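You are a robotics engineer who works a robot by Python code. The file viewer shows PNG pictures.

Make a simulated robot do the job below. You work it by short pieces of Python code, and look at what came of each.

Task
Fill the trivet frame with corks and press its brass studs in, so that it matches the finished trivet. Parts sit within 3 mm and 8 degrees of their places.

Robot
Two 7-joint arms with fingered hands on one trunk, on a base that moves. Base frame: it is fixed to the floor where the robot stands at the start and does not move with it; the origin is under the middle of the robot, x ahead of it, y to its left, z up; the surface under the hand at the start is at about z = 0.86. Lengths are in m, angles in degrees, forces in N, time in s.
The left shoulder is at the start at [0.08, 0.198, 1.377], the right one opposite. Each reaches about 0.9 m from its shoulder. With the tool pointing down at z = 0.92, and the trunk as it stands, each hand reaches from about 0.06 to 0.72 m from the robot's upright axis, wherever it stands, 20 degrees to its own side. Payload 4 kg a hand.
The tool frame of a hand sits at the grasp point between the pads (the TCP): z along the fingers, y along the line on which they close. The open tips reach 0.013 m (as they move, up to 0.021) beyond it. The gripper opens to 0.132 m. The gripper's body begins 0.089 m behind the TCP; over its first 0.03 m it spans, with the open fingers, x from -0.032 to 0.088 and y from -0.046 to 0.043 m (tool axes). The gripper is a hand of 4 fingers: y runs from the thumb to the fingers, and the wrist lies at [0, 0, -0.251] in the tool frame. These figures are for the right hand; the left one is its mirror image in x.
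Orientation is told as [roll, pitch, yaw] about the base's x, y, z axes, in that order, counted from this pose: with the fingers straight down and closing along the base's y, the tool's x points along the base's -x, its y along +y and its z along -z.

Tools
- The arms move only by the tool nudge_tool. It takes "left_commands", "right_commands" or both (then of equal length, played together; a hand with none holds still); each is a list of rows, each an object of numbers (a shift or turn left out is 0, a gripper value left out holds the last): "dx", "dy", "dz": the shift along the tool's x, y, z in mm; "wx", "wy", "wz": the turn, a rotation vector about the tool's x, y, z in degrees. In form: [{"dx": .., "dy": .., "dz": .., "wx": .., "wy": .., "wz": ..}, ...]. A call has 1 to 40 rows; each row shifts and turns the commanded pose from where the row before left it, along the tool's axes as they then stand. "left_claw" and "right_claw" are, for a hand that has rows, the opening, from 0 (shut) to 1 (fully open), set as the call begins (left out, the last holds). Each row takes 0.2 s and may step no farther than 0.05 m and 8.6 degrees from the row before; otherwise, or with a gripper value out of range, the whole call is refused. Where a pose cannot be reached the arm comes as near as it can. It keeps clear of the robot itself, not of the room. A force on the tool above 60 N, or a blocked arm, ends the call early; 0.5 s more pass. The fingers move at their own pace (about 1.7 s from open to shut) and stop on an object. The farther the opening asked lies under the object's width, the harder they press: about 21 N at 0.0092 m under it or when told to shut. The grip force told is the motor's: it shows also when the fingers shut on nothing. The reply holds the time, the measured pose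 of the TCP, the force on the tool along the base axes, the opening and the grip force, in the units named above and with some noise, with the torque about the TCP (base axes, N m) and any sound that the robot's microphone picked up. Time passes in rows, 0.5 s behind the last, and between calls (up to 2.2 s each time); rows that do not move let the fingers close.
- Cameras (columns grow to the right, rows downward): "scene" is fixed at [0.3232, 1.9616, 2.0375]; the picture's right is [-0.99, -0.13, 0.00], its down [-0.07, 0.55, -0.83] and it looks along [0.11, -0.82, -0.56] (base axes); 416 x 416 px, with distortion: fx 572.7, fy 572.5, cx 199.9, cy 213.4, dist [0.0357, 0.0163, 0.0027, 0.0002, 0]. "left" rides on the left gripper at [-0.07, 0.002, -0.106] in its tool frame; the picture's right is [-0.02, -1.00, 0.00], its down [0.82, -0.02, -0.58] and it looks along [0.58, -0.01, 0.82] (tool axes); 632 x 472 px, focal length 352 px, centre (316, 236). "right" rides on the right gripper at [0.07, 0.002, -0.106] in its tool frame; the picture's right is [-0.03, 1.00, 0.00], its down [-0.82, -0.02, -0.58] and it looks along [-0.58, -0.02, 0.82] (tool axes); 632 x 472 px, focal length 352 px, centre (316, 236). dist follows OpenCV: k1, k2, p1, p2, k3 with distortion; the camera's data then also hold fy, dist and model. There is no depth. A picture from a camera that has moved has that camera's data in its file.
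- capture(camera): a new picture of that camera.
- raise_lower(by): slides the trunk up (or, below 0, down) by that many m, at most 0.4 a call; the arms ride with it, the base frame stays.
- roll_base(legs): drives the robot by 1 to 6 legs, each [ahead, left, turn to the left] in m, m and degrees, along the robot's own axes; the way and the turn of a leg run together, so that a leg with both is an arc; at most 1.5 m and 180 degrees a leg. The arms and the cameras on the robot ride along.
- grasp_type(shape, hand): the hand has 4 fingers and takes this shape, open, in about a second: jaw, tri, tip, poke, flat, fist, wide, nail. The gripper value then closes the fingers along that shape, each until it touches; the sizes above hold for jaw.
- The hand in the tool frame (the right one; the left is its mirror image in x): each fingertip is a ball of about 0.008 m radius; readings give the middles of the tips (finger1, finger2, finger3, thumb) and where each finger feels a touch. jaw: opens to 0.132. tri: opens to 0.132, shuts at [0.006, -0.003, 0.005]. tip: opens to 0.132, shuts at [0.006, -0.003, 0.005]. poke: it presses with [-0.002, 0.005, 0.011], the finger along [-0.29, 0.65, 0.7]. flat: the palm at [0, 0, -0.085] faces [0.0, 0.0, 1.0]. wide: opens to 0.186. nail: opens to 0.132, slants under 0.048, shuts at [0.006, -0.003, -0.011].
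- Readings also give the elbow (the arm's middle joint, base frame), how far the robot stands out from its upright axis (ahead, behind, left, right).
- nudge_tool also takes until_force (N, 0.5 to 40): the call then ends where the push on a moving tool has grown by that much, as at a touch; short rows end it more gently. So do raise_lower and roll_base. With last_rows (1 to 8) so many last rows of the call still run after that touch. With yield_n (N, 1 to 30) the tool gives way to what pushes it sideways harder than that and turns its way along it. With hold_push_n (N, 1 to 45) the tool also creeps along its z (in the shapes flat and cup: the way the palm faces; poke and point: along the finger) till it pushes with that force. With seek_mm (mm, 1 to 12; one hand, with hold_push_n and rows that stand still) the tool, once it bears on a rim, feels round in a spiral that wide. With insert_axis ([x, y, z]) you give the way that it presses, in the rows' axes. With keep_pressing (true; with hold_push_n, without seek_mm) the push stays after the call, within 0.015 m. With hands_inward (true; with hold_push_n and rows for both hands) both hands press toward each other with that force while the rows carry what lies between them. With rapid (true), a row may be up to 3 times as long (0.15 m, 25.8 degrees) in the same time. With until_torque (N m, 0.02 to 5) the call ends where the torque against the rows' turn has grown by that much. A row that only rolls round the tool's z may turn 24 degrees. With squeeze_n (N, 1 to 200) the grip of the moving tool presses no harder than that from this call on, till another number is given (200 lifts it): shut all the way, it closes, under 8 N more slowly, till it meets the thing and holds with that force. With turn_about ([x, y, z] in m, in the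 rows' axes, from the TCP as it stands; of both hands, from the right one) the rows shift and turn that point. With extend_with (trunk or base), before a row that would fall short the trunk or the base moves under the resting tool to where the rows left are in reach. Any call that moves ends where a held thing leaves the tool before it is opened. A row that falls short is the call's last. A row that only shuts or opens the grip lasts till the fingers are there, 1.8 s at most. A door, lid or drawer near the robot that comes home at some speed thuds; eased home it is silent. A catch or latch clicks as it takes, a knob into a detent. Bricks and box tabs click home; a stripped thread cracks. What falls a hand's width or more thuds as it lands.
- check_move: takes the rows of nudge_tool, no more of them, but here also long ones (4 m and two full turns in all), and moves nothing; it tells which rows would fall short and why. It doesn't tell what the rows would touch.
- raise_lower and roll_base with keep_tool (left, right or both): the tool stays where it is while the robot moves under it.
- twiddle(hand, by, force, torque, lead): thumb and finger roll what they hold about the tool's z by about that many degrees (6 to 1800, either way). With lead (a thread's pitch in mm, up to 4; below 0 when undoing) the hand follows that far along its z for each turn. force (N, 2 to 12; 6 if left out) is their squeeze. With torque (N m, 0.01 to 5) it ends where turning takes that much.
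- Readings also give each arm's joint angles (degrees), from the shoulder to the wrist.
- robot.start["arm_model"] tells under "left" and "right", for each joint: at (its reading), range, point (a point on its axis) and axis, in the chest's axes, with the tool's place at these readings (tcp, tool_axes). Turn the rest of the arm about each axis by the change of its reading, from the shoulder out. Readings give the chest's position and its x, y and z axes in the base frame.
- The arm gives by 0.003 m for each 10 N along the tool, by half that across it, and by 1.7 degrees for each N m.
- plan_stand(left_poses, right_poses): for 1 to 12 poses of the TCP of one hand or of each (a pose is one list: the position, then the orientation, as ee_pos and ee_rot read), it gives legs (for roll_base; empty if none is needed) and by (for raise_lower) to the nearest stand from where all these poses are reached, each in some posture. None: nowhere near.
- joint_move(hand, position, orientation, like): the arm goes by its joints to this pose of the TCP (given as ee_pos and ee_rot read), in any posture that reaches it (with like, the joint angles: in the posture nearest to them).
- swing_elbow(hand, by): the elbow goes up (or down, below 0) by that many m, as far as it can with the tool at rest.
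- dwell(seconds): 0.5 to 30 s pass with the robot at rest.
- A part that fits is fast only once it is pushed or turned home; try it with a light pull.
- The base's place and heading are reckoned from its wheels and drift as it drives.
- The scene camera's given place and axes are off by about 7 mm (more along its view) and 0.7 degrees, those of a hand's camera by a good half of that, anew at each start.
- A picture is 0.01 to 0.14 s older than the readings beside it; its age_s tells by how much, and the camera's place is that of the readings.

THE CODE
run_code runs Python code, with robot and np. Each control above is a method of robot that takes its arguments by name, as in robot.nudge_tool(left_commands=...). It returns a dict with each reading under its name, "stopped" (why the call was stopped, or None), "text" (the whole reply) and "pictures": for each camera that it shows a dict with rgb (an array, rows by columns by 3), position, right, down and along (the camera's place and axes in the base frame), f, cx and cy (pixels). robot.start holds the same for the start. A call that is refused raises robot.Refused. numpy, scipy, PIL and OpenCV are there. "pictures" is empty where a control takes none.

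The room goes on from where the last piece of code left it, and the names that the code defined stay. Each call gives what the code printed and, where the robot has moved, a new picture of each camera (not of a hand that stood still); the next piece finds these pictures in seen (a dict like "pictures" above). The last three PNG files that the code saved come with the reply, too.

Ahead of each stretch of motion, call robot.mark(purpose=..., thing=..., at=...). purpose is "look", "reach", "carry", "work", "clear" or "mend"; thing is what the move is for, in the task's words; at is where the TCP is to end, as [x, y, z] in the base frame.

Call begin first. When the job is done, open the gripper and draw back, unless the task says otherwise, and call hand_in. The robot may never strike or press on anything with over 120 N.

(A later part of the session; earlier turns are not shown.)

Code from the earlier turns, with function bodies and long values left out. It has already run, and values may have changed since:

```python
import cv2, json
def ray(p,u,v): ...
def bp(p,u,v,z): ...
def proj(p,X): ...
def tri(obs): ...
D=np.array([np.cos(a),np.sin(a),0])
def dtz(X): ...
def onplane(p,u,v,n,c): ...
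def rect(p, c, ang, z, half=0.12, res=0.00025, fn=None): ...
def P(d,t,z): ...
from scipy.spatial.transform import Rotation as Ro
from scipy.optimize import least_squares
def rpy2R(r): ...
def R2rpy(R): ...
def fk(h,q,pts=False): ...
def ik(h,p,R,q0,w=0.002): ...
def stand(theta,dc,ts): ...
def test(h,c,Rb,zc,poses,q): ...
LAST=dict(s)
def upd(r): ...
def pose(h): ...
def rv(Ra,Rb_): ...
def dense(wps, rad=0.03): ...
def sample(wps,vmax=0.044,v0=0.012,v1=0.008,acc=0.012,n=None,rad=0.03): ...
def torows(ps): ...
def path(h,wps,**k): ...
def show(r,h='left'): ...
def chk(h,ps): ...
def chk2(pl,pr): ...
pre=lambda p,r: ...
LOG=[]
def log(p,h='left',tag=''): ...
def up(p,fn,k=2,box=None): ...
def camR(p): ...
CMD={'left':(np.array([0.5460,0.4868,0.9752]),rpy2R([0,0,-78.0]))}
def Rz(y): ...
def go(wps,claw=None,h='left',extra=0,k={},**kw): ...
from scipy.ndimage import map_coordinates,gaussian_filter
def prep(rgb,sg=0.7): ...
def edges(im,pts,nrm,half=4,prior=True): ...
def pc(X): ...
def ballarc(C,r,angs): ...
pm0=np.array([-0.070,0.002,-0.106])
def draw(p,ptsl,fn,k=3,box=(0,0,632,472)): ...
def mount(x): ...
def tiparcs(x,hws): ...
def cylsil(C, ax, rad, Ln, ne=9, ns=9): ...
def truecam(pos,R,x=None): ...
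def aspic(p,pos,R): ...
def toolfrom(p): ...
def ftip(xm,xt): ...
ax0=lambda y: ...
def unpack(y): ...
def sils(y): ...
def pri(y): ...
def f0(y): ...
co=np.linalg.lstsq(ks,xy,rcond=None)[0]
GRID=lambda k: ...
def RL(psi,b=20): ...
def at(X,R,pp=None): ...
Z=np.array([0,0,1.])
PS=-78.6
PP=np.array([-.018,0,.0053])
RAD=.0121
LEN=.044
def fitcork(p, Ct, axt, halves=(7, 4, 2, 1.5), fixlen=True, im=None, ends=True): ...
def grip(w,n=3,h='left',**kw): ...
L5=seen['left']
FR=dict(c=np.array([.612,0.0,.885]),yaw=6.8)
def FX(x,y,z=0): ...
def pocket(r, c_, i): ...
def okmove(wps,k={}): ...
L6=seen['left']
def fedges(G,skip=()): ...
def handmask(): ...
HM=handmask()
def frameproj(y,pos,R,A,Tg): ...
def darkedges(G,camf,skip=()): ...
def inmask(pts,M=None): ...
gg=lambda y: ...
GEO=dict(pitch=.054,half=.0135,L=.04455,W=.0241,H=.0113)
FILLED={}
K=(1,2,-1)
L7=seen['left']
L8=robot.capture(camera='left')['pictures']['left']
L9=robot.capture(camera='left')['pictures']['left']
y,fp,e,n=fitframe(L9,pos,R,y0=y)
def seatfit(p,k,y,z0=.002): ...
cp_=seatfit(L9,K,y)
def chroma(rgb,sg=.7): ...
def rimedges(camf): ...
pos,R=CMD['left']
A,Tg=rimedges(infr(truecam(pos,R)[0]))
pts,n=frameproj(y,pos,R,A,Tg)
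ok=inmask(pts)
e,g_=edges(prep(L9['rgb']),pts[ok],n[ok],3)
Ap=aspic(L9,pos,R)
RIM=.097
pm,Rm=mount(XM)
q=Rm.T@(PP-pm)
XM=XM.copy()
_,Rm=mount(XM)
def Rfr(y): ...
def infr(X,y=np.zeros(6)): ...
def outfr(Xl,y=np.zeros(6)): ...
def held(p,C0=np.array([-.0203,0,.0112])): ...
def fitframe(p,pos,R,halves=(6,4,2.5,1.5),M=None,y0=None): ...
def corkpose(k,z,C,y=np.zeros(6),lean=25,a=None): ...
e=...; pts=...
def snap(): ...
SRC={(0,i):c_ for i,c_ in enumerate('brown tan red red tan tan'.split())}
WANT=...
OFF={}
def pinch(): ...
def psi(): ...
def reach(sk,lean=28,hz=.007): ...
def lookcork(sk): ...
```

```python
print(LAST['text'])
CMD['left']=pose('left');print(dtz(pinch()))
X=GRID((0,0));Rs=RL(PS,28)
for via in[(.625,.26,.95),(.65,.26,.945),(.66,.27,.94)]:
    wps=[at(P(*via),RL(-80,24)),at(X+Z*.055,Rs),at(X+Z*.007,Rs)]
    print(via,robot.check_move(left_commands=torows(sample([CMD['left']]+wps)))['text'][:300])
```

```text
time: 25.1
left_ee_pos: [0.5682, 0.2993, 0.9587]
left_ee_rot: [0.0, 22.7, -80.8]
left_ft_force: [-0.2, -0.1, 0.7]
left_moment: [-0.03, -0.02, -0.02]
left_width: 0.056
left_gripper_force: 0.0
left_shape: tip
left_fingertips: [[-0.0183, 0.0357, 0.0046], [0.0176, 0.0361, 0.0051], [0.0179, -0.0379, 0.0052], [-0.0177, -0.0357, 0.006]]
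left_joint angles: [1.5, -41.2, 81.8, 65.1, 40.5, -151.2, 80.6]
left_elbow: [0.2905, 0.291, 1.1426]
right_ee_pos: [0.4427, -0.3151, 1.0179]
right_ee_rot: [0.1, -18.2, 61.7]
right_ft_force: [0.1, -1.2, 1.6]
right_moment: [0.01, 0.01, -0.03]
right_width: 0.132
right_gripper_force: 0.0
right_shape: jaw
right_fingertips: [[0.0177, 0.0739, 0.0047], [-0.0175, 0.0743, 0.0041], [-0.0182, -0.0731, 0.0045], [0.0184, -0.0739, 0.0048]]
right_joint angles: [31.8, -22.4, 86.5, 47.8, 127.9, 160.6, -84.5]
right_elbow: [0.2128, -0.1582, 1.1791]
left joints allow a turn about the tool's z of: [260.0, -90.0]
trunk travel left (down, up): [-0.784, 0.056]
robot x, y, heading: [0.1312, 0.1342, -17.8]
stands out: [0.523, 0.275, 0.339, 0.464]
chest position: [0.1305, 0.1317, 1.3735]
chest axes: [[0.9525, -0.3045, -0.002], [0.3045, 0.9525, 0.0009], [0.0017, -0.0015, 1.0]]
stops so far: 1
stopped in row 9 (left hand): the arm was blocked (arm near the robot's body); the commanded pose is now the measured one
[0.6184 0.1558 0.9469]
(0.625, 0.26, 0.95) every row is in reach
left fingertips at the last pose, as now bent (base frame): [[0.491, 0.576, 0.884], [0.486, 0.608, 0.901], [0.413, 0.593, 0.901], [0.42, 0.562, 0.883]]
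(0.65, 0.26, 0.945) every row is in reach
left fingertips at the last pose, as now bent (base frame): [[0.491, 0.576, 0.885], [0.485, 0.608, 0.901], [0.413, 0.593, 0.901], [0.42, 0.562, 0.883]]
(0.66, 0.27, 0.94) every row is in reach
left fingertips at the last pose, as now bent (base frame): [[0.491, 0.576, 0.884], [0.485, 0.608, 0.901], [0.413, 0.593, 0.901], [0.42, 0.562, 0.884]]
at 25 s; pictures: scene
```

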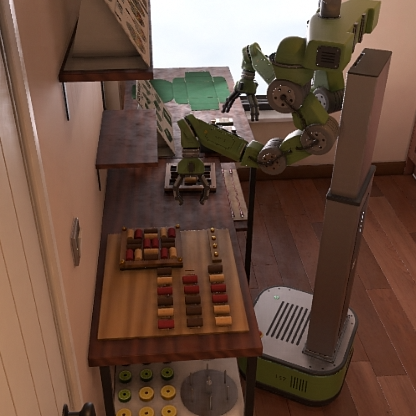

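```python
CMD['left']=(pose('left')[0],RL(-80.8,22.7))
wps=[at(P(.655,.28,.94),RL(-80,22))+(.06,),at(P(.62,.41,.938),RL(PS,25))+(.05,),at(X+Z*.045,Rs),at(X+Z*.007,Rs)]
KS=dict(vmax=.032)
assert okmove(wps,KS)
robot.mark(purpose='reach',thing='brown cork',at=wps[-1][0].tolist())
r=go(wps,k=KS,extra=1);print(r['left_joint angles']);assert not r['stopped']
Xm=lookcork((0,0))
```

```text
t 29.2 stop None left [0.454, 0.5839, 0.8977] [0.1, 27.9, -78.7] F [0.1, 0.2, -0.2] w 0.056 g 0.1
  rows 14 err mm [ 0.6  2.  -0.2]
[56.9, -37.9, 49.5, 92.2, 10.8, -109.1, 4.3]
  cork off grid [-0.9 -1.6  2.8] pinch above 4.2 0.2
at 29 s; pictures: scene, left, a.png
```

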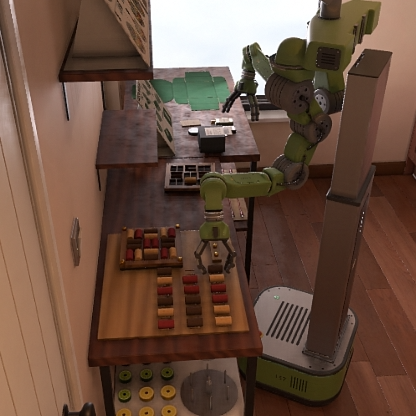

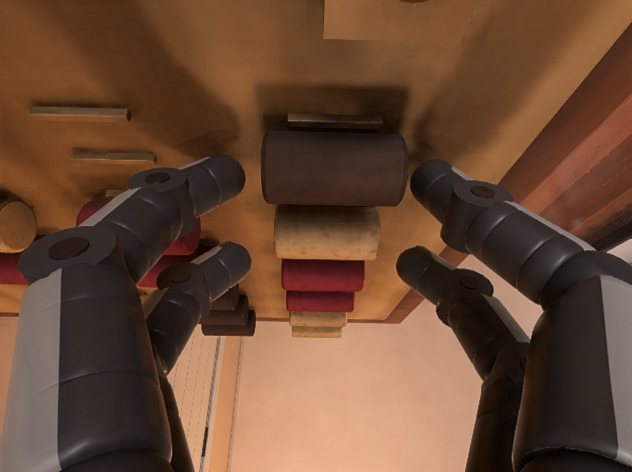

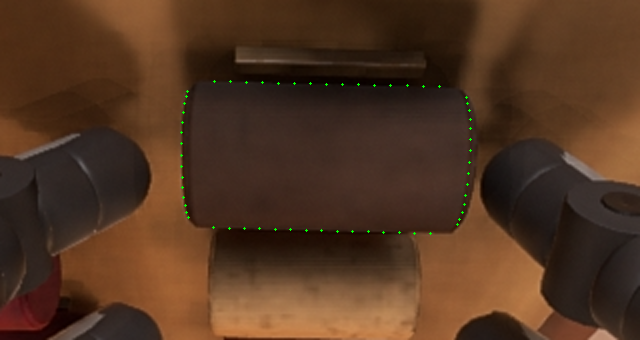

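```python
def take(Xm,hz=.0065,w=.037):
    pos,R=CMD['left'];d=Xm+Z*hz-pinch()
    assert np.linalg.norm(d)<.008
    if np.linalg.norm(d)<.001:d=d*0
    dl=R.T@d*1000;rows=[dict(dx=float(dl[0]),dy=float(dl[1]),dz=float(dl[2])),dict(dx=0.),dict(dx=0.)]
    r=upd(robot.nudge_tool(left_commands=rows,left_claw=w/.132));CMD['left']=(pos+d,R);show(r)
    tc=r.get('left_touch');print('  tips',[t[1] for t in r['left_fingertips']],'touch',[t is not None for t in tc] if tc else None)
    assert not r['stopped'] and tc and tc[0] is not None and tc[3] is not None
CN=lambda lean:PP+RL(0,lean).T@(-Z*.0065)
def carry(k,lean=25,zh=.018):
    p0=pinch();R0_=CMD['left'][1];px,py,ty=pocket(*k);d0,t0,_=dtz(p0)
    hv=corkpose(k,zh,CN(lean),lean=lean);Xh=hv[0]+hv[1]@PP
    wps=[at(p0+Z*(.935-p0[2]),R0_)+(.025,)]
    if t0>.52 or d0<.6:wps+=[at(P(min(max(d0,.62),.69),.42,.942),RL(PS,25))+(.06,)]
    if ty=='A':wps+=[at(P(.655,.27,.942),RL(-88,22))+(.06,),at(P(.635,.08,.942),RL(-130,22))+(.06,)]
    else:wps+=[at(P(.655,.27,.942),RL(-80,22))+(.08,)]
    wps+=[at(Xh+Z*(.938-Xh[2]),hv[1])+(.022,),hv]
    assert okmove(wps,KS)
    robot.mark(purpose='carry',thing=WANT[k]+' cork',at=corkpose(k,.004,CN(lean),lean=lean)[0].tolist())
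    r=go(wps,k=KS,extra=2);assert not r['stopped']
    return lookpocket(k)
def lookpocket(k):
    p=snap();pos,R=CMD['left'];px,py,ty=pocket(*k);log(p,tag='over%s'%(k,));LOG[-1]['cmd']=(pos,R)
    y,fp,e,n=fitframe(p,pos,R);C,a,cp_,e2=held(p)
    print('  frame',np.round(y,2),round(e,2),n,'| held',np.round(C*1000,2),np.round(np.degrees(a[[0,2]]),1),round(e2,2),'| off',np.round((infr(pos+R@C,y)-[px,py,0])*1000,2))
    draw(p,[fp,cp_],'a.png',2,(0,0,632,260))
    return y,C,a,(e<.3 and n>35 and e2<.6 and abs(C[1])<.0015)
def insert(k,y,C,lean=25,zr=.004,wo=.052):
    t1=corkpose(k,.0135,C,y,lean);t2=corkpose(k,zr,C,y,lean)
    r=go([t1+(0.001,),t2],k=dict(vmax=.0045),extra=1,until_force=5)
    print('  mean F',r.get('left_mean force'));assert not r['stopped']
    p=snap();C2=held(p,C)[0];print('  slip',np.round(CMD['left'][1]@(C2-C)*1000,1));assert np.linalg.norm(C2-C)<.005
    robot.mark(purpose='clear',thing=WANT[k]+' cork',at=CMD['left'][0].tolist())
    grip(wo,1);FILLED[k]=WANT[k]
take(Xm)
K=(1,2,1);y,C,a,good=carry(K,lean=22);print(good)
```

```text
t 30.2 stop None left [0.4527, 0.5807, 0.8997] [0.1, 27.8, -78.7] F [0.3, 0.0, 0.2] w 0.0382 g 7.3
  tips [0.029, 0.0183, -0.0195, -0.0268] touch [True, False, False, True]
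t 35.9 stop None left [0.6058, 0.0816, 0.9231] [0.0, 21.9, -82.6] F [0.1, -1.0, 0.4] w 0.0382 g 2.5
  rows 24 err mm [0.9 2.1 0.5]
  frame [-1.52 -1.76 -1.02  0.1  -0.09 -0.09] 0.13 96 | held [-20.29   0.97  11.38] [ 0.1 -0.1] 0.25 | off [ 2.86  1.68 19.12]
True
at 36 s; pictures: scene, left, a.png
```

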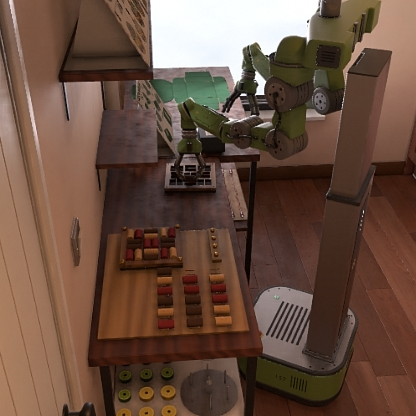

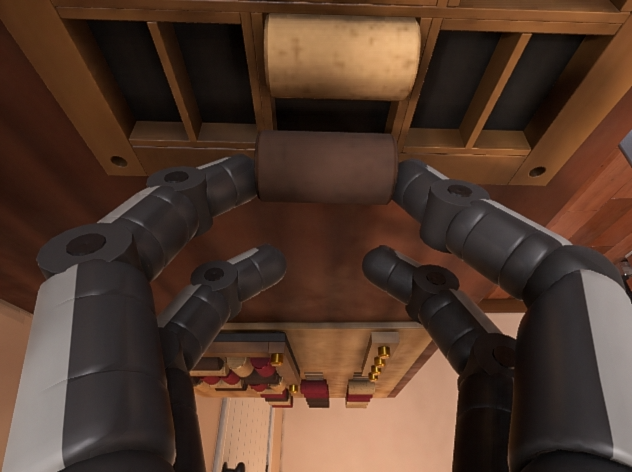

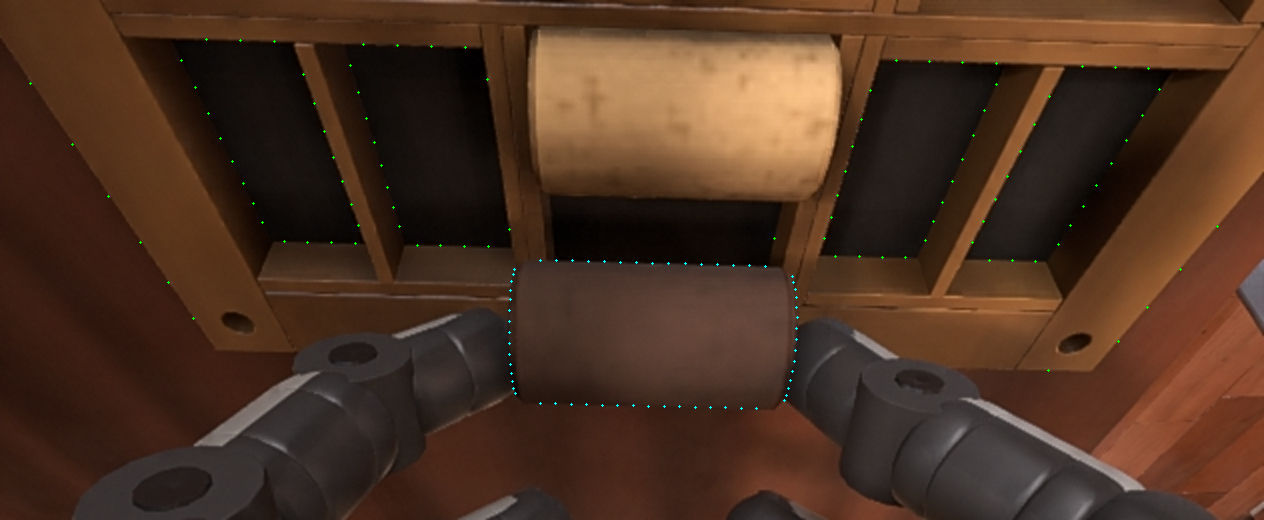

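```python
insert(K,y,C,lean=22)
```

```text
t 37.1 stop None left [0.6023, 0.0788, 0.9092] [0.0, 21.9, -82.6] F [0.5, -0.2, 0.3] w 0.0378 g 2.3
  rows 5 err mm [0.  1.4 1.8]
  mean F None
  slip [-0.   0.6  0.8]
t 38.3 stop None left [0.6009, 0.0782, 0.9094] [0.0, 21.9, -82.6] F [0.1, -0.4, -0.2] w 0.0521 g 0.1
  tips [[-0.0191, 0.0363, 0.0047], [0.0187, 0.0326, 0.0052], [0.0183, -0.0328, 0.0052], [-0.0176, -0.0337, 0.0051]]
at 38 s; pictures: scene, left
```

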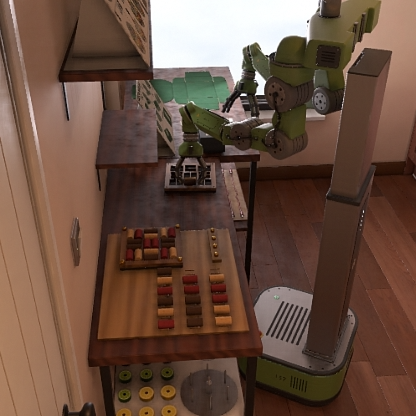

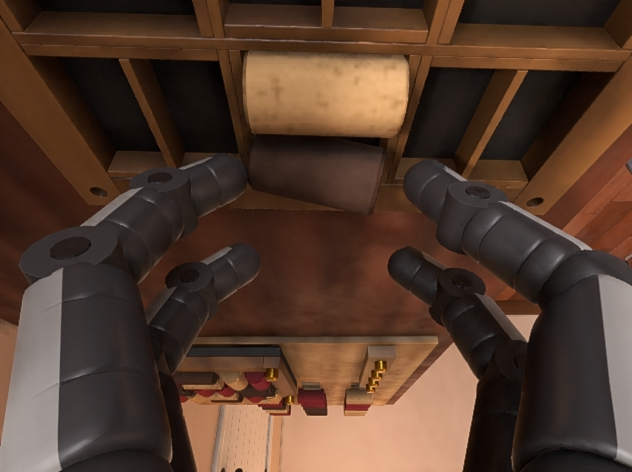

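```python
p=snap();up(p,'a.png',6,(220,30,440,240));print(p['age_s'])
pos,R=CMD['left'];y,fp,e,n=fitframe(p,pos,R);print(y)
px,py,ty=pocket(*K)
C,a,cp_,e_=fitcork(p,R.T@(outfr([px+.001,py,.005],y)-pos),R.T@(Rfr(y)@[1,0,-.25]),halves=(5,3,2,1.5))
print((infr(pos+R@C,y)-[px,py,0])*1000,Rfr(y).T@R@a,e_)
draw(p,[cp_],'b.png',4,(220,30,440,240))
print(LAST['text'])
```

```text
0.052
[ 0.165  -0.6414 -1.5801  0.2281 -0.0085 -0.0893]
[0.4085 3.4065 1.578 ] [ 0.9695  0.0064 -0.2451] 0.23368941913621702
time: 38.3
left_ee_pos: [0.6009, 0.0782, 0.9094]
left_ee_rot: [0.0, 21.9, -82.6]
left_ft_force: [0.1, -0.4, -0.2]
left_mean force: [0.64, 0.06, 0.47]
left_moment: [0.01, 0.0, -0.02]
left_width: 0.0521
left_gripper_force: 0.1
left_shape: tip
left_fingertips: [[-0.0191, 0.0363, 0.0047], [0.0187, 0.0326, 0.0052], [0.0183, -0.0328, 0.0052], [-0.0176, -0.0337, 0.0051]]
left_joint angles: [-24.2, -2.9, 68.4, 25.8, 37.2, -137.3, 98.8]
left_elbow: [0.3844, 0.1905, 1.1757]
right_ee_pos: [0.4419, -0.3147, 1.0179]
right_ee_rot: [0.0, -18.2, 61.7]
right_ft_force: [0.2, 0.1, -0.4]
right_mean force: [0.07, -0.2, 0.01]
right_moment: [0.0, 0.02, -0.01]
right_width: 0.132
right_gripper_force: 0.1
right_shape: jaw
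right_fingertips: [[0.0177, 0.0739, 0.0047], [-0.0175, 0.0743, 0.0041], [-0.0182, -0.0731, 0.0045], [0.0184, -0.0739, 0.0048]]
right_joint angles: [31.9, -23.2, 87.7, 46.6, 130.0, 158.3, -82.7]
right_elbow: [0.2103, -0.1546, 1.183]
left joints allow a turn about the tool's z of: [290.0, -80.0]
trunk travel left (down, up): [-0.784, 0.056]
robot x, y, heading: [0.1312, 0.1342, -17.8]
stands out: [0.564, 0.275, 0.286, 0.465]
chest position: [0.1314, 0.1323, 1.3761]
chest axes: [[0.9525, -0.3046, -0.002], [0.3046, 0.9525, 0.0009], [0.0016, -0.0014, 1.0]]
stops so far: 1
at 38 s; pictures: a.png, b.png
```

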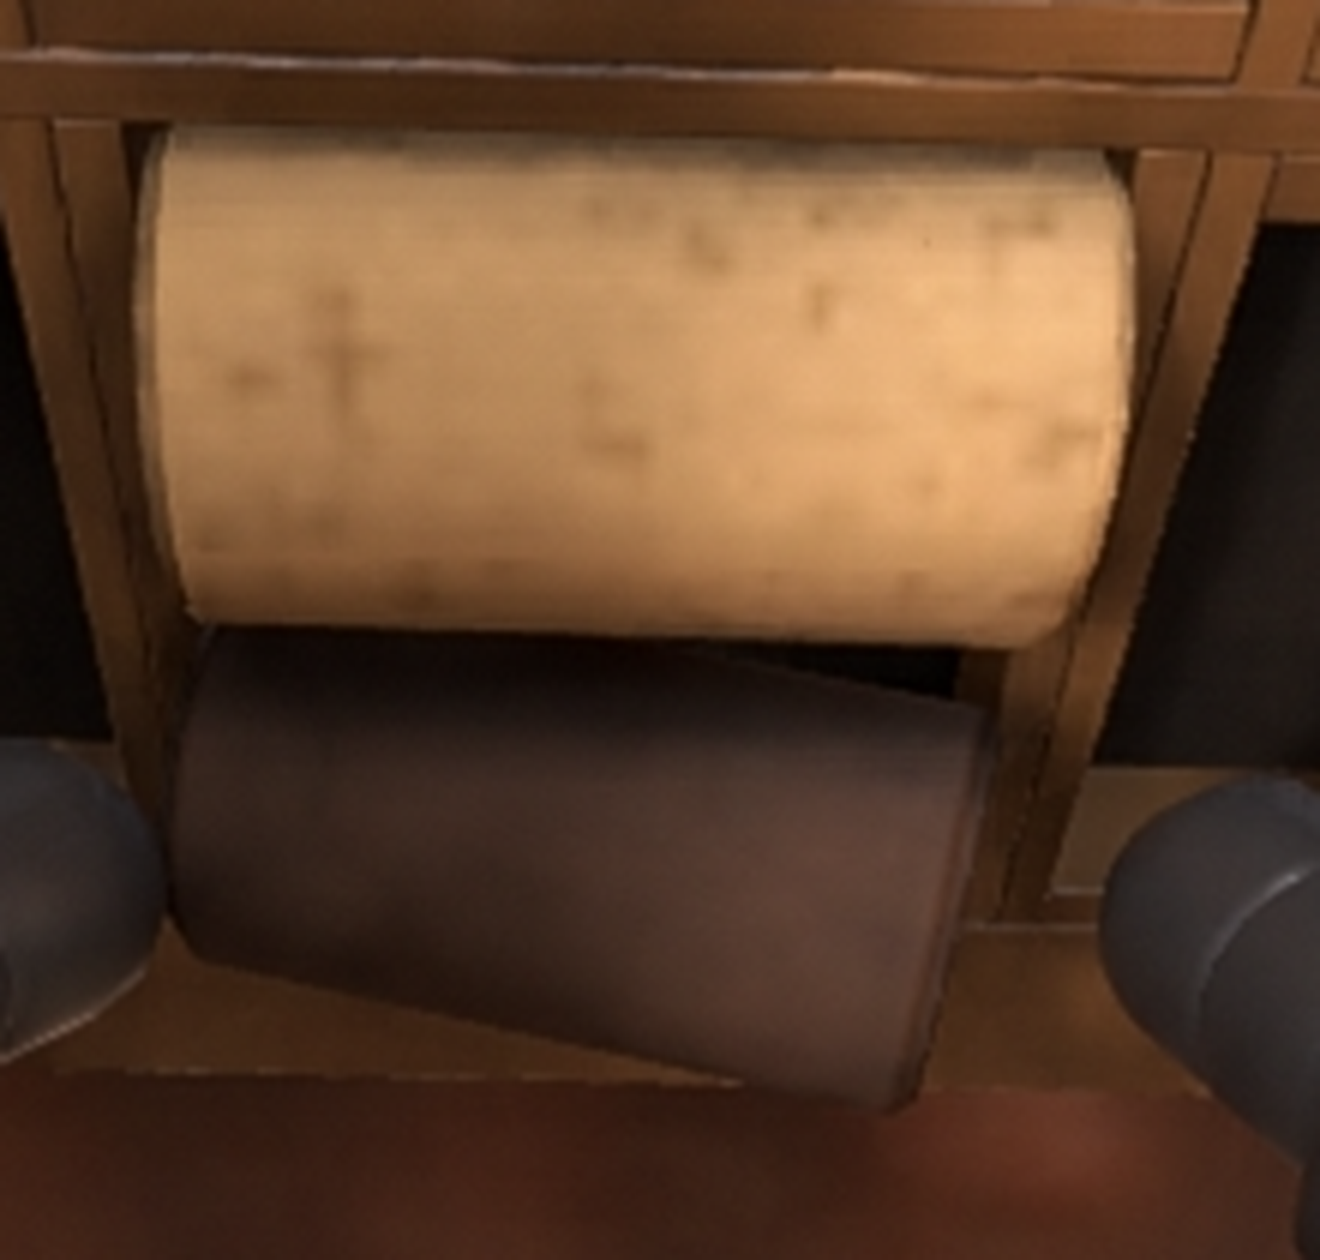

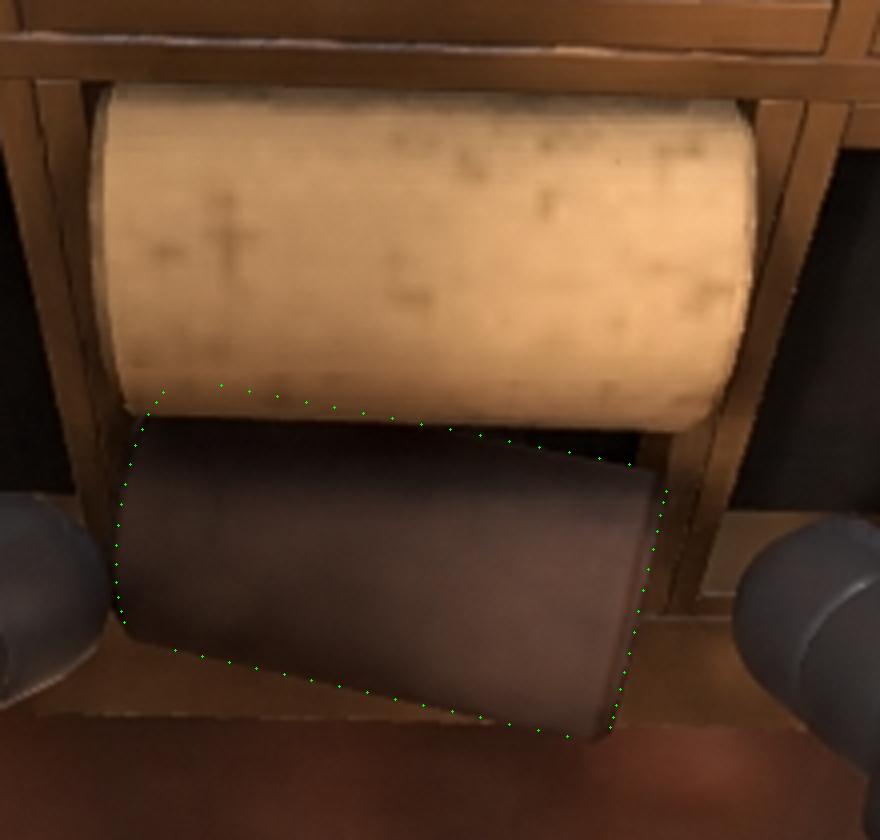

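```python
def press(k,y,lean=22,zs=.036,ze=.0175,F=8,w=.012):
    px,py,ty=pocket(*k);Rp=RL(FR['yaw']+y[3]-(180 if ty=='A' else 90),lean)
    robot.mark(purpose='mend',thing=WANT[k]+' cork',at=at(outfr([px,py,.02],y),Rp)[0].tolist())
    go([at(outfr([px,py,zs],y),Rp)])
    ps=sample([CMD['left'],at(outfr([px,py,ze],y),Rp)],vmax=.003);rows=[dict(dx=0.)]*2+torows(ps)
    r=upd(robot.nudge_tool(left_commands=rows,left_claw=w/.132,until_force=F));show(r);CMD['left']=ps[-1] if not r['stopped'] else (pose('left')[0],Rp)
    print(r['left_fingertips'],r.get('left_touch'),infr(pinch(),y)*1000)
press(K,y)
p=snap();up(p,'a.png',4,(200,30,460,260))
```

```text
t 39.3 stop None left [0.6054, 0.0812, 0.9326] [0.1, 21.7, -82.8] F [0.4, 0.1, -0.4] w 0.0526 g 0.0
  rows 2 err mm [0.7 2.4 0.1]
t 42.6 stop stopped in row 9 (left hand): the force on the tool changed by as much as was asked; the commanded pose now lies on the row's line, as far along as the tool got left [0.6067, 0.0785, 0.9249] [0.1, 21.3, -82.3] F [2.3, 0.2, 3.1] w 0.0118 g 0.1
[[-0.0177, 0.0129, 0.0046], [0.0177, 0.0142, 0.0058], [0.0175, -0.0142, 0.0047], [-0.0176, -0.0131, 0.0049]] [None, None, None, [-0.0215, -0.0154, 0.0141]] [ 1.9746 66.9534 28.4232]
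at 43 s; pictures: scene, left, a.png
```

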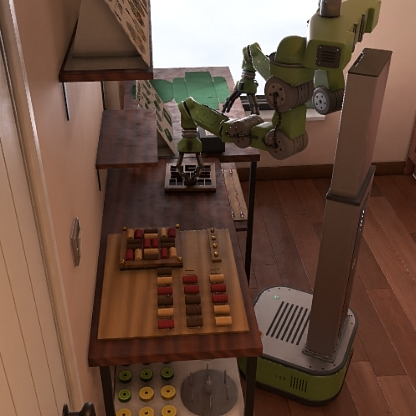

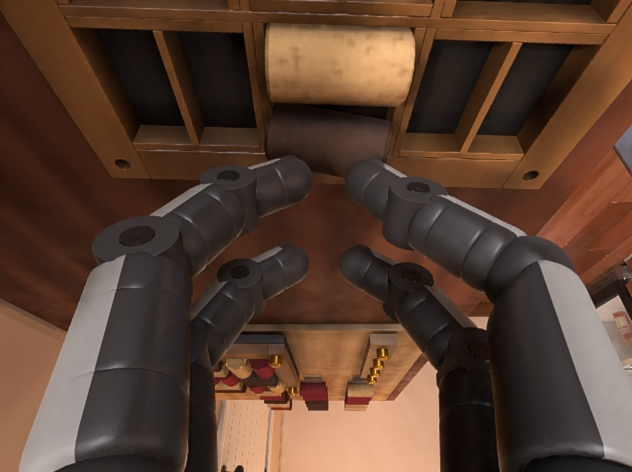

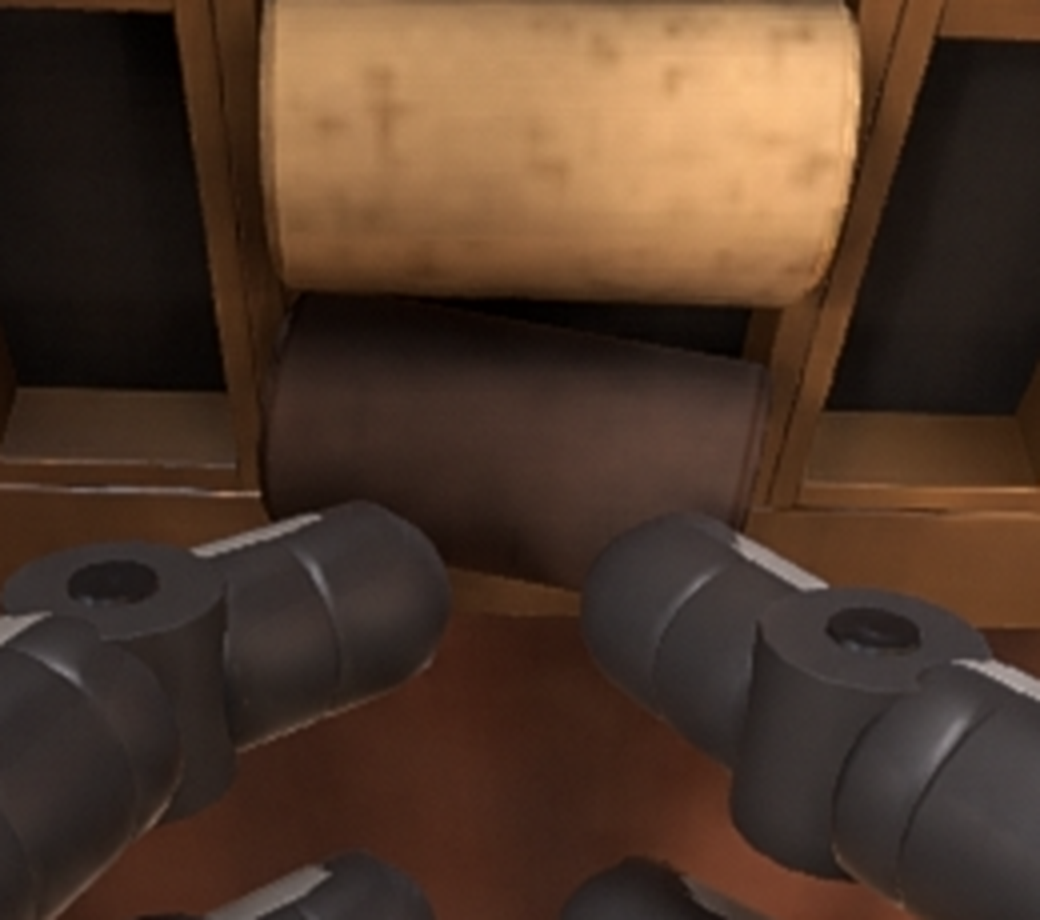

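```python
pos,R=CMD['left']
r=go([(pos-Z*.011+ax0(FR['yaw'])*.001,R)],k=dict(vmax=.002),until_force=18)
print(r['left_fingertips'],r.get('left_touch'),infr(pinch(),y)*1000);print(r['text'][-400:])
p=snap();up(p,'a.png',4,(200,30,460,260))
```

```text
t 44.5 stop None left [0.6061, 0.0765, 0.9173] [-0.1, 21.5, -82.5] F [-0.6, -1.8, 8.3] w 0.0123 g 0.1
  rows 6 err mm [-1.6 -2.1  3.4]
[[-0.0177, 0.0129, 0.0046], [0.0177, 0.0142, 0.0058], [0.0175, -0.0142, 0.0047], [-0.0179, -0.0177, 0.0064]] [None, None, None, [-0.0237, -0.0187, 0.0144]] [ 2.9575 66.951  17.4217]
30.0, 158.3, -82.6]
right_elbow: [0.2103, -0.1546, 1.183]
left joints allow a turn about the tool's z of: [290.0, -80.0]
trunk travel left (down, up): [-0.786, 0.054]
robot x, y, heading: [0.1312, 0.1342, -17.8]
stands out: [0.568, 0.275, 0.285, 0.465]
chest position: [0.1292, 0.1325, 1.3762]
chest axes: [[0.9525, -0.3046, -0.0012], [0.3046, 0.9525, 0.0013], [0.0008, -0.0016, 1.0]]
stops so far: 1
at 44 s; pictures: scene, left, a.png
```

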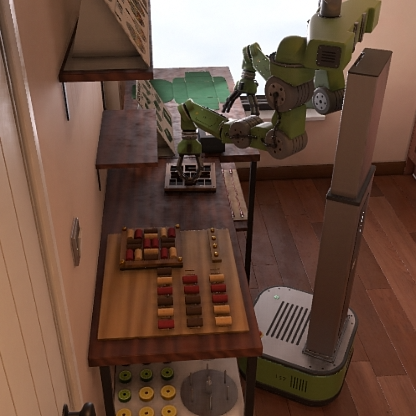

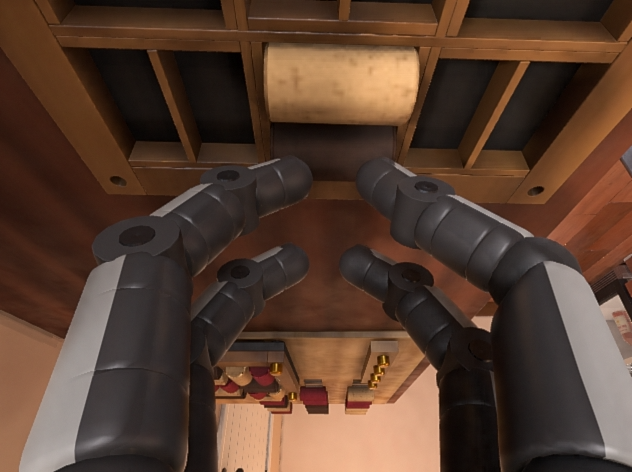

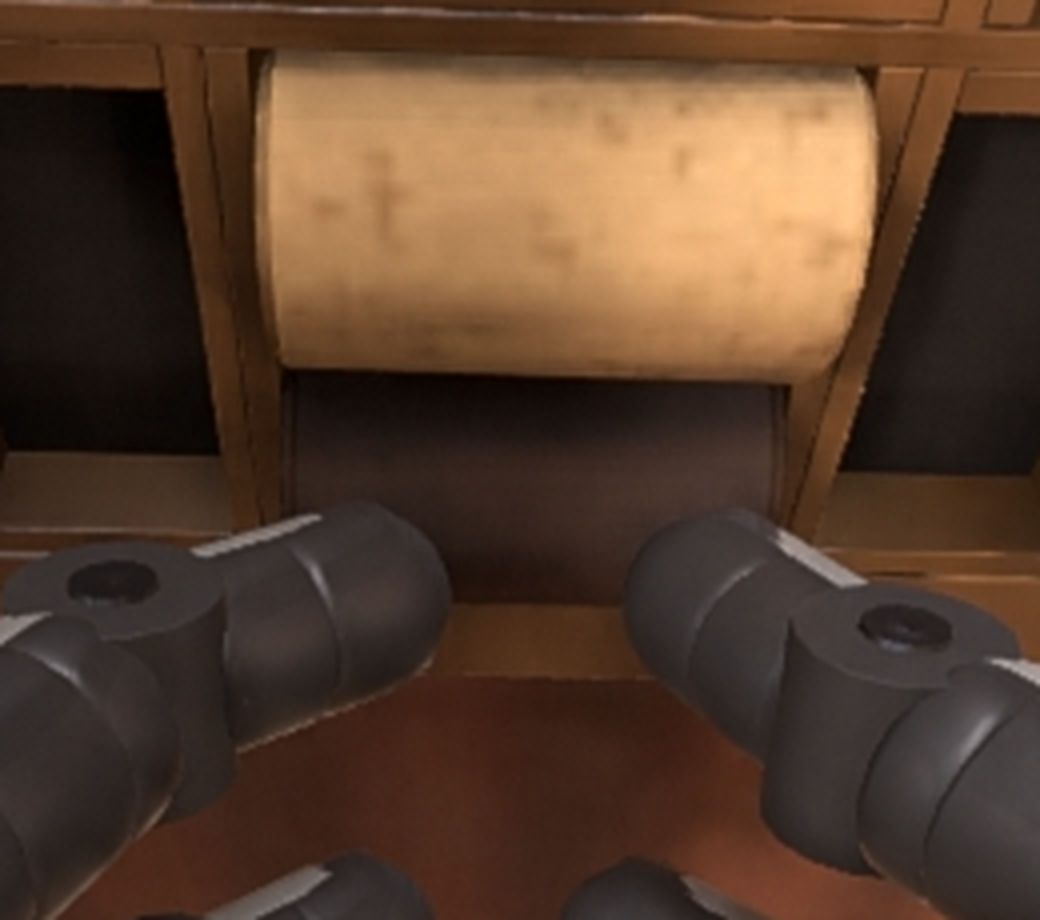

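```python
FR['c']=FR['c']+np.array([-.0007,-.0012,-.001]);FR['yaw']+=.1
GOFF=np.array([-.0007,-.0012,.002])
GRID=lambda k:np.r_[np.array([1,*k])@co,0.8778]+GOFF
OFF[(1,1)]=np.array([.0035,.001,0])
HZ=.0077
CN=lambda lean:PP+RL(0,28).T@(-Z*HZ)
def reach(sk,lean=28):
    X=GRID(sk)+OFF.get(sk,0);Rs=RL(PS,lean);p0=pinch();R0_=CMD['left'][1];ps0=psi();d1,t1,_=dtz(X)
    d0=dtz(p0)[0]
    wps=[at(p0+Z*(.932-p0[2])-D*max(0,d0-.65)*.5,R0_)+(.02,)]
    if ps0<-120:wps+=[at(P(.635,.08,.94),RL(-130,22))+(.06,),at(P(.655,.27,.94),RL(-88,22))+(.06,)]
    else:wps+=[at(P(.655,.27,.94),RL(-80,22))+(.08,)]
    if t1>.49 or d1<.6:wps+=[at(P(min(max(d1,.62),.69),.42,.938),RL(PS,25))+(.06,)]
    wps+=[at(X+Z*.05,Rs)+(.025,),at(X+Z*HZ,Rs)]
    assert okmove(wps,KS)
    robot.mark(purpose='reach',thing=SRC[sk]+' cork',at=wps[-1][0].tolist())
    r=go(wps,k=KS,claw=.057/.132,extra=1);assert not r['stopped']
    return lookcork(sk)
def lookcork(sk):
    p=snap();pos,R=CMD['left'];X=GRID(sk)+OFF.get(sk,0)
    C,a,pts,e=fitcork(p,R.T@(X-pos),R.T@ax0(11.4),halves=(9,5,2,1.5));Xm=pos+R@C;print('  cork off grid',np.round((Xm-GRID(sk))*1000,1),'pinch above',round((pinch()-Xm)[2]*1000,1),round(e,2))
    u,v=pts.mean(0).astype(int);print('  colour',np.median(p['rgb'][v-15:v+15,u-30:u+30].reshape(-1,3),0))
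    draw(p,[pts],'b.png',2,(170,90,490,260));assert e<.45;return Xm
Xm=reach((0,1))
take(Xm,HZ,.038)
K=(1,0,1);y,C,a,good=carry(K,lean=20);print(good)
```

```text
t 47.4 stop stopped in row 11 (left hand): the arm was blocked (arm near the robot's body); the commanded pose is now the measured one left [0.5876, 0.31, 0.9471] [0.2, 21.4, -80.6] F [-1.2, -0.9, -0.5] w 0.0572 g 0.0
stopped in row 11 (left hand): the arm was blocked (arm near the robot's body); the commanded pose is now the measured one
  rows 24 err mm [0. 0. 0.]
Traceback (most recent call last):
  File "code44", line 25, in <module>
    Xm=reach((0,1))
  File "code44", line 18, in reach
    r=go(wps,k=KS,claw=.057/.132,extra=1);assert not r['stopped']
                                                 ^^^^^^^^^^^^^^^^
AssertionError
at 47 s; pictures: scene, left
```

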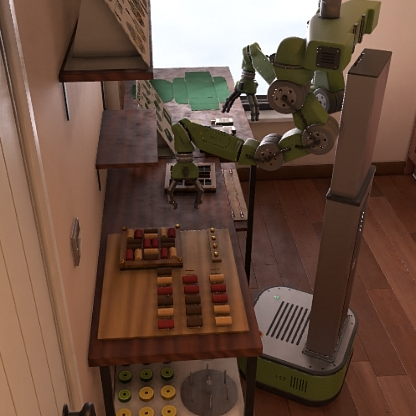

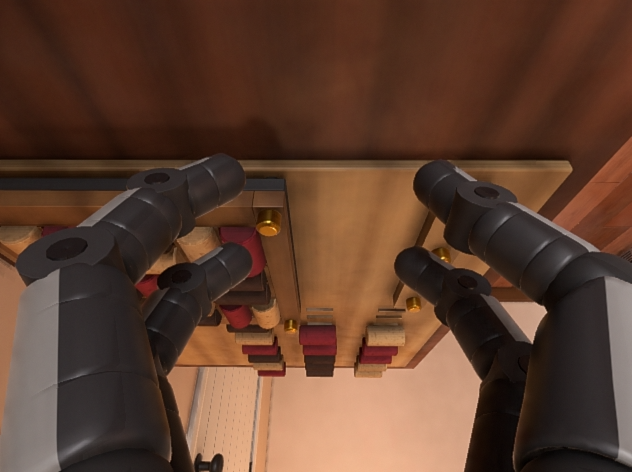

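```python
print(LAST['text'])
CH=np.array([.1312,.1342,1.3785]);RC=Ro.from_euler('z',-17.8,degrees=True).as_matrix()
for q in[LAST['left_joint angles'],[1.5,-41.2,81.8,65.1,40.5,-151.2,80.6],[56.9,-37.9,49.5,92.2,10.8,-109.1,4.3],[-24.2,-2.9,68.4,25.8,37.2,-137.3,98.8]]:
    p_,R_,J=fk('left',q,True);print(np.round(J[2],3),np.round(J[3],3),np.round(J[5],3),np.round(RC@p_+CH,4))
```

```text
time: 47.4
left_ee_pos: [0.5876, 0.31, 0.9471]
left_ee_rot: [0.2, 21.4, -80.6]
left_ft_force: [-1.2, -0.9, -0.5]
left_moment: [0.01, 0.02, -0.04]
left_width: 0.0572
left_gripper_force: 0.0
left_shape: tip
left_fingertips: [[-0.0184, 0.036, 0.0054], [0.0179, 0.0366, 0.0047], [0.0181, -0.0359, 0.0052], [-0.0178, -0.0369, 0.0055]]
left_joint angles: [4.6, -41.0, 88.0, 54.1, 32.2, -138.7, 70.3]
left_elbow: [0.3041, 0.2912, 1.1603]
right_ee_pos: [0.4424, -0.3145, 1.0178]
right_ee_rot: [0.0, -18.2, 61.7]
right_ft_force: [-0.1, 0.0, 0.3]
right_moment: [0.02, -0.02, 0.01]
right_width: 0.132
right_gripper_force: 0.1
right_shape: jaw
right_fingertips: [[0.0177, 0.0739, 0.0047], [-0.0175, 0.0743, 0.0041], [-0.0182, -0.0731, 0.0045], [0.0184, -0.0739, 0.0048]]
right_joint angles: [31.9, -23.2, 88.6, 45.8, 129.7, 158.6, -82.8]
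right_elbow: [0.2103, -0.1546, 1.183]
left joints allow a turn about the tool's z of: [260.0, -100.0]
trunk travel left (down, up): [-0.783, 0.057]
robot x, y, heading: [0.1312, 0.1342, -17.8]
stands out: [0.522, 0.275, 0.354, 0.464]
chest position: [0.1313, 0.1328, 1.3737]
chest axes: [[0.9525, -0.3045, -0.0019], [0.3045, 0.9525, 0.0007], [0.0015, -0.0013, 1.0]]
stops so far: 2
stopped in row 11 (left hand): the arm was blocked (arm near the robot's body); the commanded pose is now the measured one
[-0.032  0.187 -0.127] [ 0.115  0.199 -0.214] [ 0.42   0.224 -0.19 ] [0.5862 0.3093 0.9542]
[-0.033  0.193 -0.126] [ 0.104  0.197 -0.23 ] [ 0.407  0.205 -0.181] [0.5671 0.3002 0.9651]
[ 0.021  0.11  -0.132] [ 0.059  0.168 -0.289] [ 0.226  0.423 -0.251] [0.4541 0.5837 0.9055]
[ 0.07   0.2   -0.167] [ 0.223  0.131 -0.204] [ 0.502  0.006 -0.232] [0.6001 0.0788 0.9127]
at 47 s; pictures: none, as the robot has not moved
```

```python
CMD['left']=(pose('left')[0],RL(-80.6,21.4))
X=GRID((0,1));Rs=RL(PS,28)
wps=[at(P(.665,.28,.935),RL(-80,22))+(.06,),at(P(.63,.42,.935),RL(PS,25))+(.06,),at(X+Z*.05,Rs)+(.025,),at(X+Z*HZ,Rs)]
assert okmove(wps,KS)
robot.mark(purpose='reach',thing='tan cork',at=wps[-1][0].tolist())
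r=go(wps,k=KS,extra=1);print(r['left_joint angles']);assert not r['stopped']
Xm=lookcork((0,1))
take(Xm,HZ,.038)
K=(1,0,1);y,C,a,good=carry(K,lean=20);print(good,LAST['left_joint angles'],LAST['chest position'])
```

```text
t 48.5 stop stopped in row 2 (left hand): the arm was blocked (arm near the robot's body); the commanded pose is now the measured one left [0.5856, 0.3118, 0.9454] [0.2, 21.4, -80.6] F [-0.3, -0.1, -0.9] w 0.0572 g 0.1
stopped in row 2 (left hand): the arm was blocked (arm near the robot's body); the commanded pose is now the measured one
  rows 16 err mm [0. 0. 0.]
[4.9, -40.5, 86.6, 56.2, 33.6, -140.8, 71.1]
Traceback (most recent call last):
  File "code46", line 7, in <module>
    r=go(wps,k=KS,extra=1);print(r['left_joint angles']);assert not r['stopped']
                                                                ^^^^^^^^^^^^^^^^
AssertionError
at 48 s; pictures: scene
```

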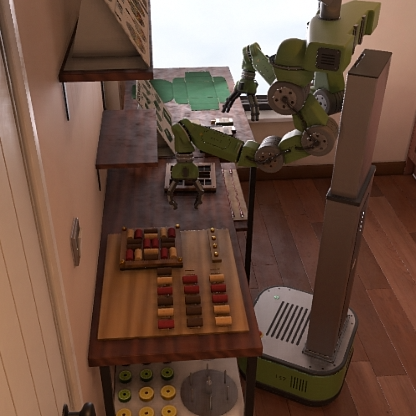

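```python
def ikj(p,R,q0,j3,zc=1.3745):
    pc_=RC.T@(p-np.r_[CH[:2],zc]);Rc_=RC.T@R
    def f(q6):
        q=np.insert(q6,2,j3);pp,RR=fk('left',q);return np.r_[(pp-pc_)*1000,Ro.from_matrix(RR@Rc_.T).as_rotvec(degrees=True)*3]
    r=least_squares(f,np.delete(q0,2));q=np.insert(r.x,2,j3);J=fk('left',q,True)[2]
    return np.round(q),round(np.linalg.norm(r.fun),1),'j3pt',np.round(J[2][:2],3),'elbow z',round(J[3][2]+zc,3)
q0=np.array(LAST['left_joint angles'])
for nm,ps_ in[('now',pose('left')),('t.25',at(P(.655,.25,.94),RL(-80,22))),('t.33',at(P(.655,.33,.94),RL(-80,22))),('lean0 t.1',at(P(.64,.08,.935),RL(-80,0))),('lean0 t.2',at(P(.66,.18,.935),RL(-80,0)))]:
    print(nm)
    for j3 in(87,75,60,45,30):print('  ',*ikj(*ps_,q0,j3))
```

```text
now
   [   5.  -41.   87.   54.   32. -138.   69.] 0.0 j3pt [-0.032  0.187] elbow z 1.158
   [   5.  -35.   75.   65.   38. -147.   75.] 0.0 j3pt [-0.018  0.188] elbow z 1.132
   [   5.  -27.   60.   78.   49. -161.   84.] 0.0 j3pt [0.001 0.19 ] elbow z 1.104
   [   5.  -20.   45.   90.   67. -180.  101.] 4.4 j3pt [0.021 0.191] elbow z 1.08
   [   5.  -14.   30.  102.   66. -180.  100.] 14.2 j3pt [0.037 0.193] elbow z 1.061
t.25
   [  19.  -43.   87.   58.   25. -131.   51.] 0.0 j3pt [-0.03   0.158] elbow z 1.157
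   [  19.  -37.   75.   68.   31. -140.   55.] 0.0 j3pt [-0.017  0.163] elbow z 1.131
   [  19.  -28.   60.   80.   38. -150.   61.] 0.0 j3pt [0.002 0.17 ] elbow z 1.103
   [  19.  -20.   45.   92.   48. -162.   70.] 0.0 j3pt [0.023 0.177] elbow z 1.08
   [  19.  -12.   30.  102.   64. -180.   85.] 2.7 j3pt [0.044 0.184] elbow z 1.062
t.33
   [  33.  -44.   87.   59.   21. -123.   33.] 0.0 j3pt [-0.021  0.132] elbow z 1.156
   [  33.  -38.   75.   70.   25. -130.   36.] 0.0 j3pt [-0.009  0.14 ] elbow z 1.13
   [  33.  -30.   60.   82.   30. -139.   40.] 0.0 j3pt [0.008 0.151] elbow z 1.102
   [  33.  -21.   45.   93.   36. -148.   45.] 0.0 j3pt [0.027 0.163] elbow z 1.079
   [  33.  -13.   30.  103.   43. -157.   50.] 0.0 j3pt [0.047 0.176] elbow z 1.062
lean0 t.1
   [   7.  -40.   87.   56.   47. -129.   67.] 0.0 j3pt [-0.029  0.183] elbow z 1.158
   [   7.  -34.   75.   67.   52. -138.   73.] 0.0 j3pt [-0.015  0.185] elbow z 1.133
   [   7.  -26.   60.   79.   61. -149.   82.] 0.0 j3pt [0.005 0.187] elbow z 1.105
   [   7.  -18.   45.   90.   72. -162.   93.] 0.0 j3pt [0.027 0.19 ] elbow z 1.082
   [   7.  -10.   30.  101.   90. -180.  111.] 3.2 j3pt [0.048 0.193] elbow z 1.064
lean0 t.2
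   [  24.  -41.   87.   57.   47. -130.   50.] 0.0 j3pt [-0.024  0.151] elbow z 1.157
   [  24.  -35.   75.   68.   53. -138.   56.] 0.0 j3pt [-0.011  0.156] elbow z 1.132
   [  24.  -27.   60.   80.   61. -149.   65.] 0.0 j3pt [0.008 0.165] elbow z 1.104
   [  24.  -19.   45.   91.  107. -197.  111.] 0.0 j3pt [0.028 0.174] elbow z 1.081
   [  24.  -11.   30.  102.   90. -180.   94.] 3.8 j3pt [0.048 0.183] elbow z 1.063
at 48 s; pictures: none, as the robot has not moved
```

```python
robot.mark(purpose='mend',thing='tan cork',at=LAST['left_ee_pos'])
r=upd(robot.swing_elbow(hand='left',by=-.045));show(r);print(r['left_joint angles'],r['left_elbow'])
CMD['left']=(pose('left')[0],RL(-80.6,21.4))
assert okmove(wps,KS)
robot.mark(purpose='reach',thing='tan cork',at=wps[-1][0].tolist())
r=go(wps,k=KS,extra=1);print(r['left_joint angles']);assert not r['stopped']
Xm=lookcork((0,1))
```

```text
t 49.3 stop None left [0.5857, 0.3119, 0.9455] [0.2, 21.3, -80.5] F [-0.1, -0.1, -0.2] w 0.0572 g 0.0
[4.9, -39.8, 85.3, 57.9, 35.1, -142.9, 72.2] [0.3007, 0.2903, 1.1465]
t 50.1 stop stopped in row 2 (left hand): the arm was blocked (arm near the robot's body); the commanded pose is now the measured one left [0.586, 0.3162, 0.9467] [0.2, 21.4, -80.5] F [0.7, 0.4, 0.4] w 0.0572 g 0.1
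stopped in row 2 (left hand): the arm was blocked (arm near the robot's body); the commanded pose is now the measured one
  rows 16 err mm [0. 0. 0.]
[5.6, -40.1, 85.3, 58.2, 34.6, -142.4, 71.1]
Traceback (most recent call last):
  File "code48", line 7, in <module>
    r=go(wps,k=KS,extra=1);print(r['left_joint angles']);assert not r['stopped']
                                                                ^^^^^^^^^^^^^^^^
AssertionError
at 50 s; pictures: scene, left
```

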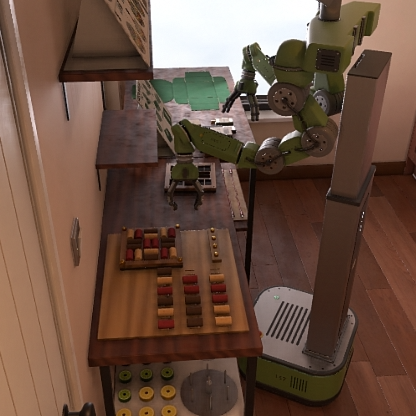

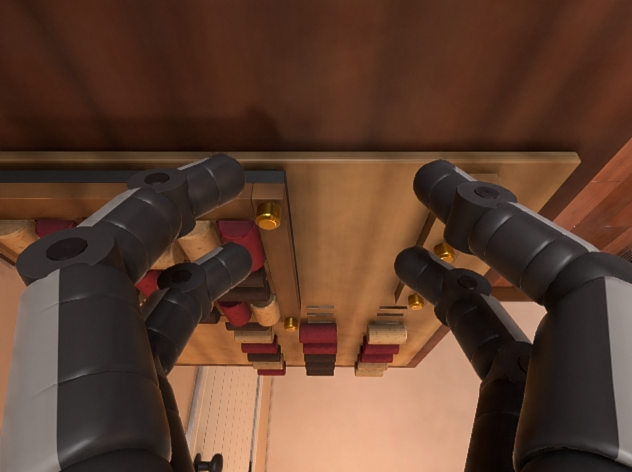

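```python
print(LAST['text'][-900:])
CMD['left']=(pose('left')[0],RL(-80.5,21.4));p0=pinch();print(dtz(p0))
def ck(wps,k=KS):return robot.check_move(left_commands=torows(sample([CMD['left']]+list(wps),**k)))['text'].split('\n')[0][:260]
for dd,tt,zz,ln in[(.60,.30,.935,22),(.58,.30,.935,22),(.55,.3,.935,22),(.62,.30,.97,22),(.62,.30,1.0,22),(.65,.30,.935,0),(.70,.25,.935,22)]:
    print(dd,tt,zz,ln,ck([at(P(dd,tt,zz),RL(-80,ln))]))
q0=np.array(LAST['left_joint angles'])
tg=at(P(.645,.40,.94),RL(PS,24));q1=ikj(*tg,q0,50)[0];print(q1)
for a_ in np.linspace(0,1,6):
    p_,R_,J=fk('left',q0+(q1-q0)*a_,True);print(np.round(dtz(RC@(p_+R_@PP)+CH-Z*.012),3),np.round(J[2],3))
```

```text
8]
right_ee_pos: [0.4422, -0.3143, 1.0193]
right_ee_rot: [0.0, -18.2, 61.7]
right_ft_force: [1.1, 0.9, 0.0]
right_moment: [0.01, -0.02, -0.01]
right_width: 0.132
right_gripper_force: 0.1
right_shape: jaw
right_fingertips: [[0.0177, 0.0739, 0.0047], [-0.0175, 0.0743, 0.0041], [-0.0182, -0.0731, 0.0045], [0.0184, -0.0739, 0.0048]]
right_joint angles: [31.9, -24.0, 92.2, 42.6, 130.9, 157.2, -81.8]
right_elbow: [0.212, -0.1563, 1.1838]
left joints allow a turn about the tool's z of: [250.0, -100.0]
trunk travel left (down, up): [-0.776, 0.064]
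robot x, y, heading: [0.1312, 0.1342, -17.8]
stands out: [0.522, 0.275, 0.36, 0.464]
chest position: [0.1313, 0.1338, 1.3658]
chest axes: [[0.9525, -0.3046, -0.0015], [0.3046, 0.9525, 0.0005], [0.0013, -0.0009, 1.0]]
stops so far: 4
stopped in row 2 (left hand): the arm was blocked (arm near the robot's body); the commanded pose is now the measured one
[0.6395 0.1682 0.9352]
0.6 0.3 0.935 22 every row is in reach
0.58 0.3 0.935 22 every row is in reach
0.55 0.3 0.935 22 every row is in reach
0.62 0.3 0.97 22 every row is in reach
0.62 0.3 1.0 22 every row is in reach
0.65 0.3 0.935 0 every row is in reach
0.7 0.25 0.935 22 every row is in reach
[  44.  -24.   50.   89.   27. -136.   27.]
[0.639 0.168 0.937] [-0.03   0.186 -0.128]
[0.654 0.209 0.933] [-0.021  0.173 -0.134]
[0.663 0.255 0.931] [-0.009  0.163 -0.14 ]
[0.665 0.302 0.931] [ 0.003  0.155 -0.145]
[0.659 0.351 0.931] [ 0.016  0.151 -0.149]
[0.646 0.399 0.934] [ 0.028  0.149 -0.153]
at 50 s; pictures: scene
```

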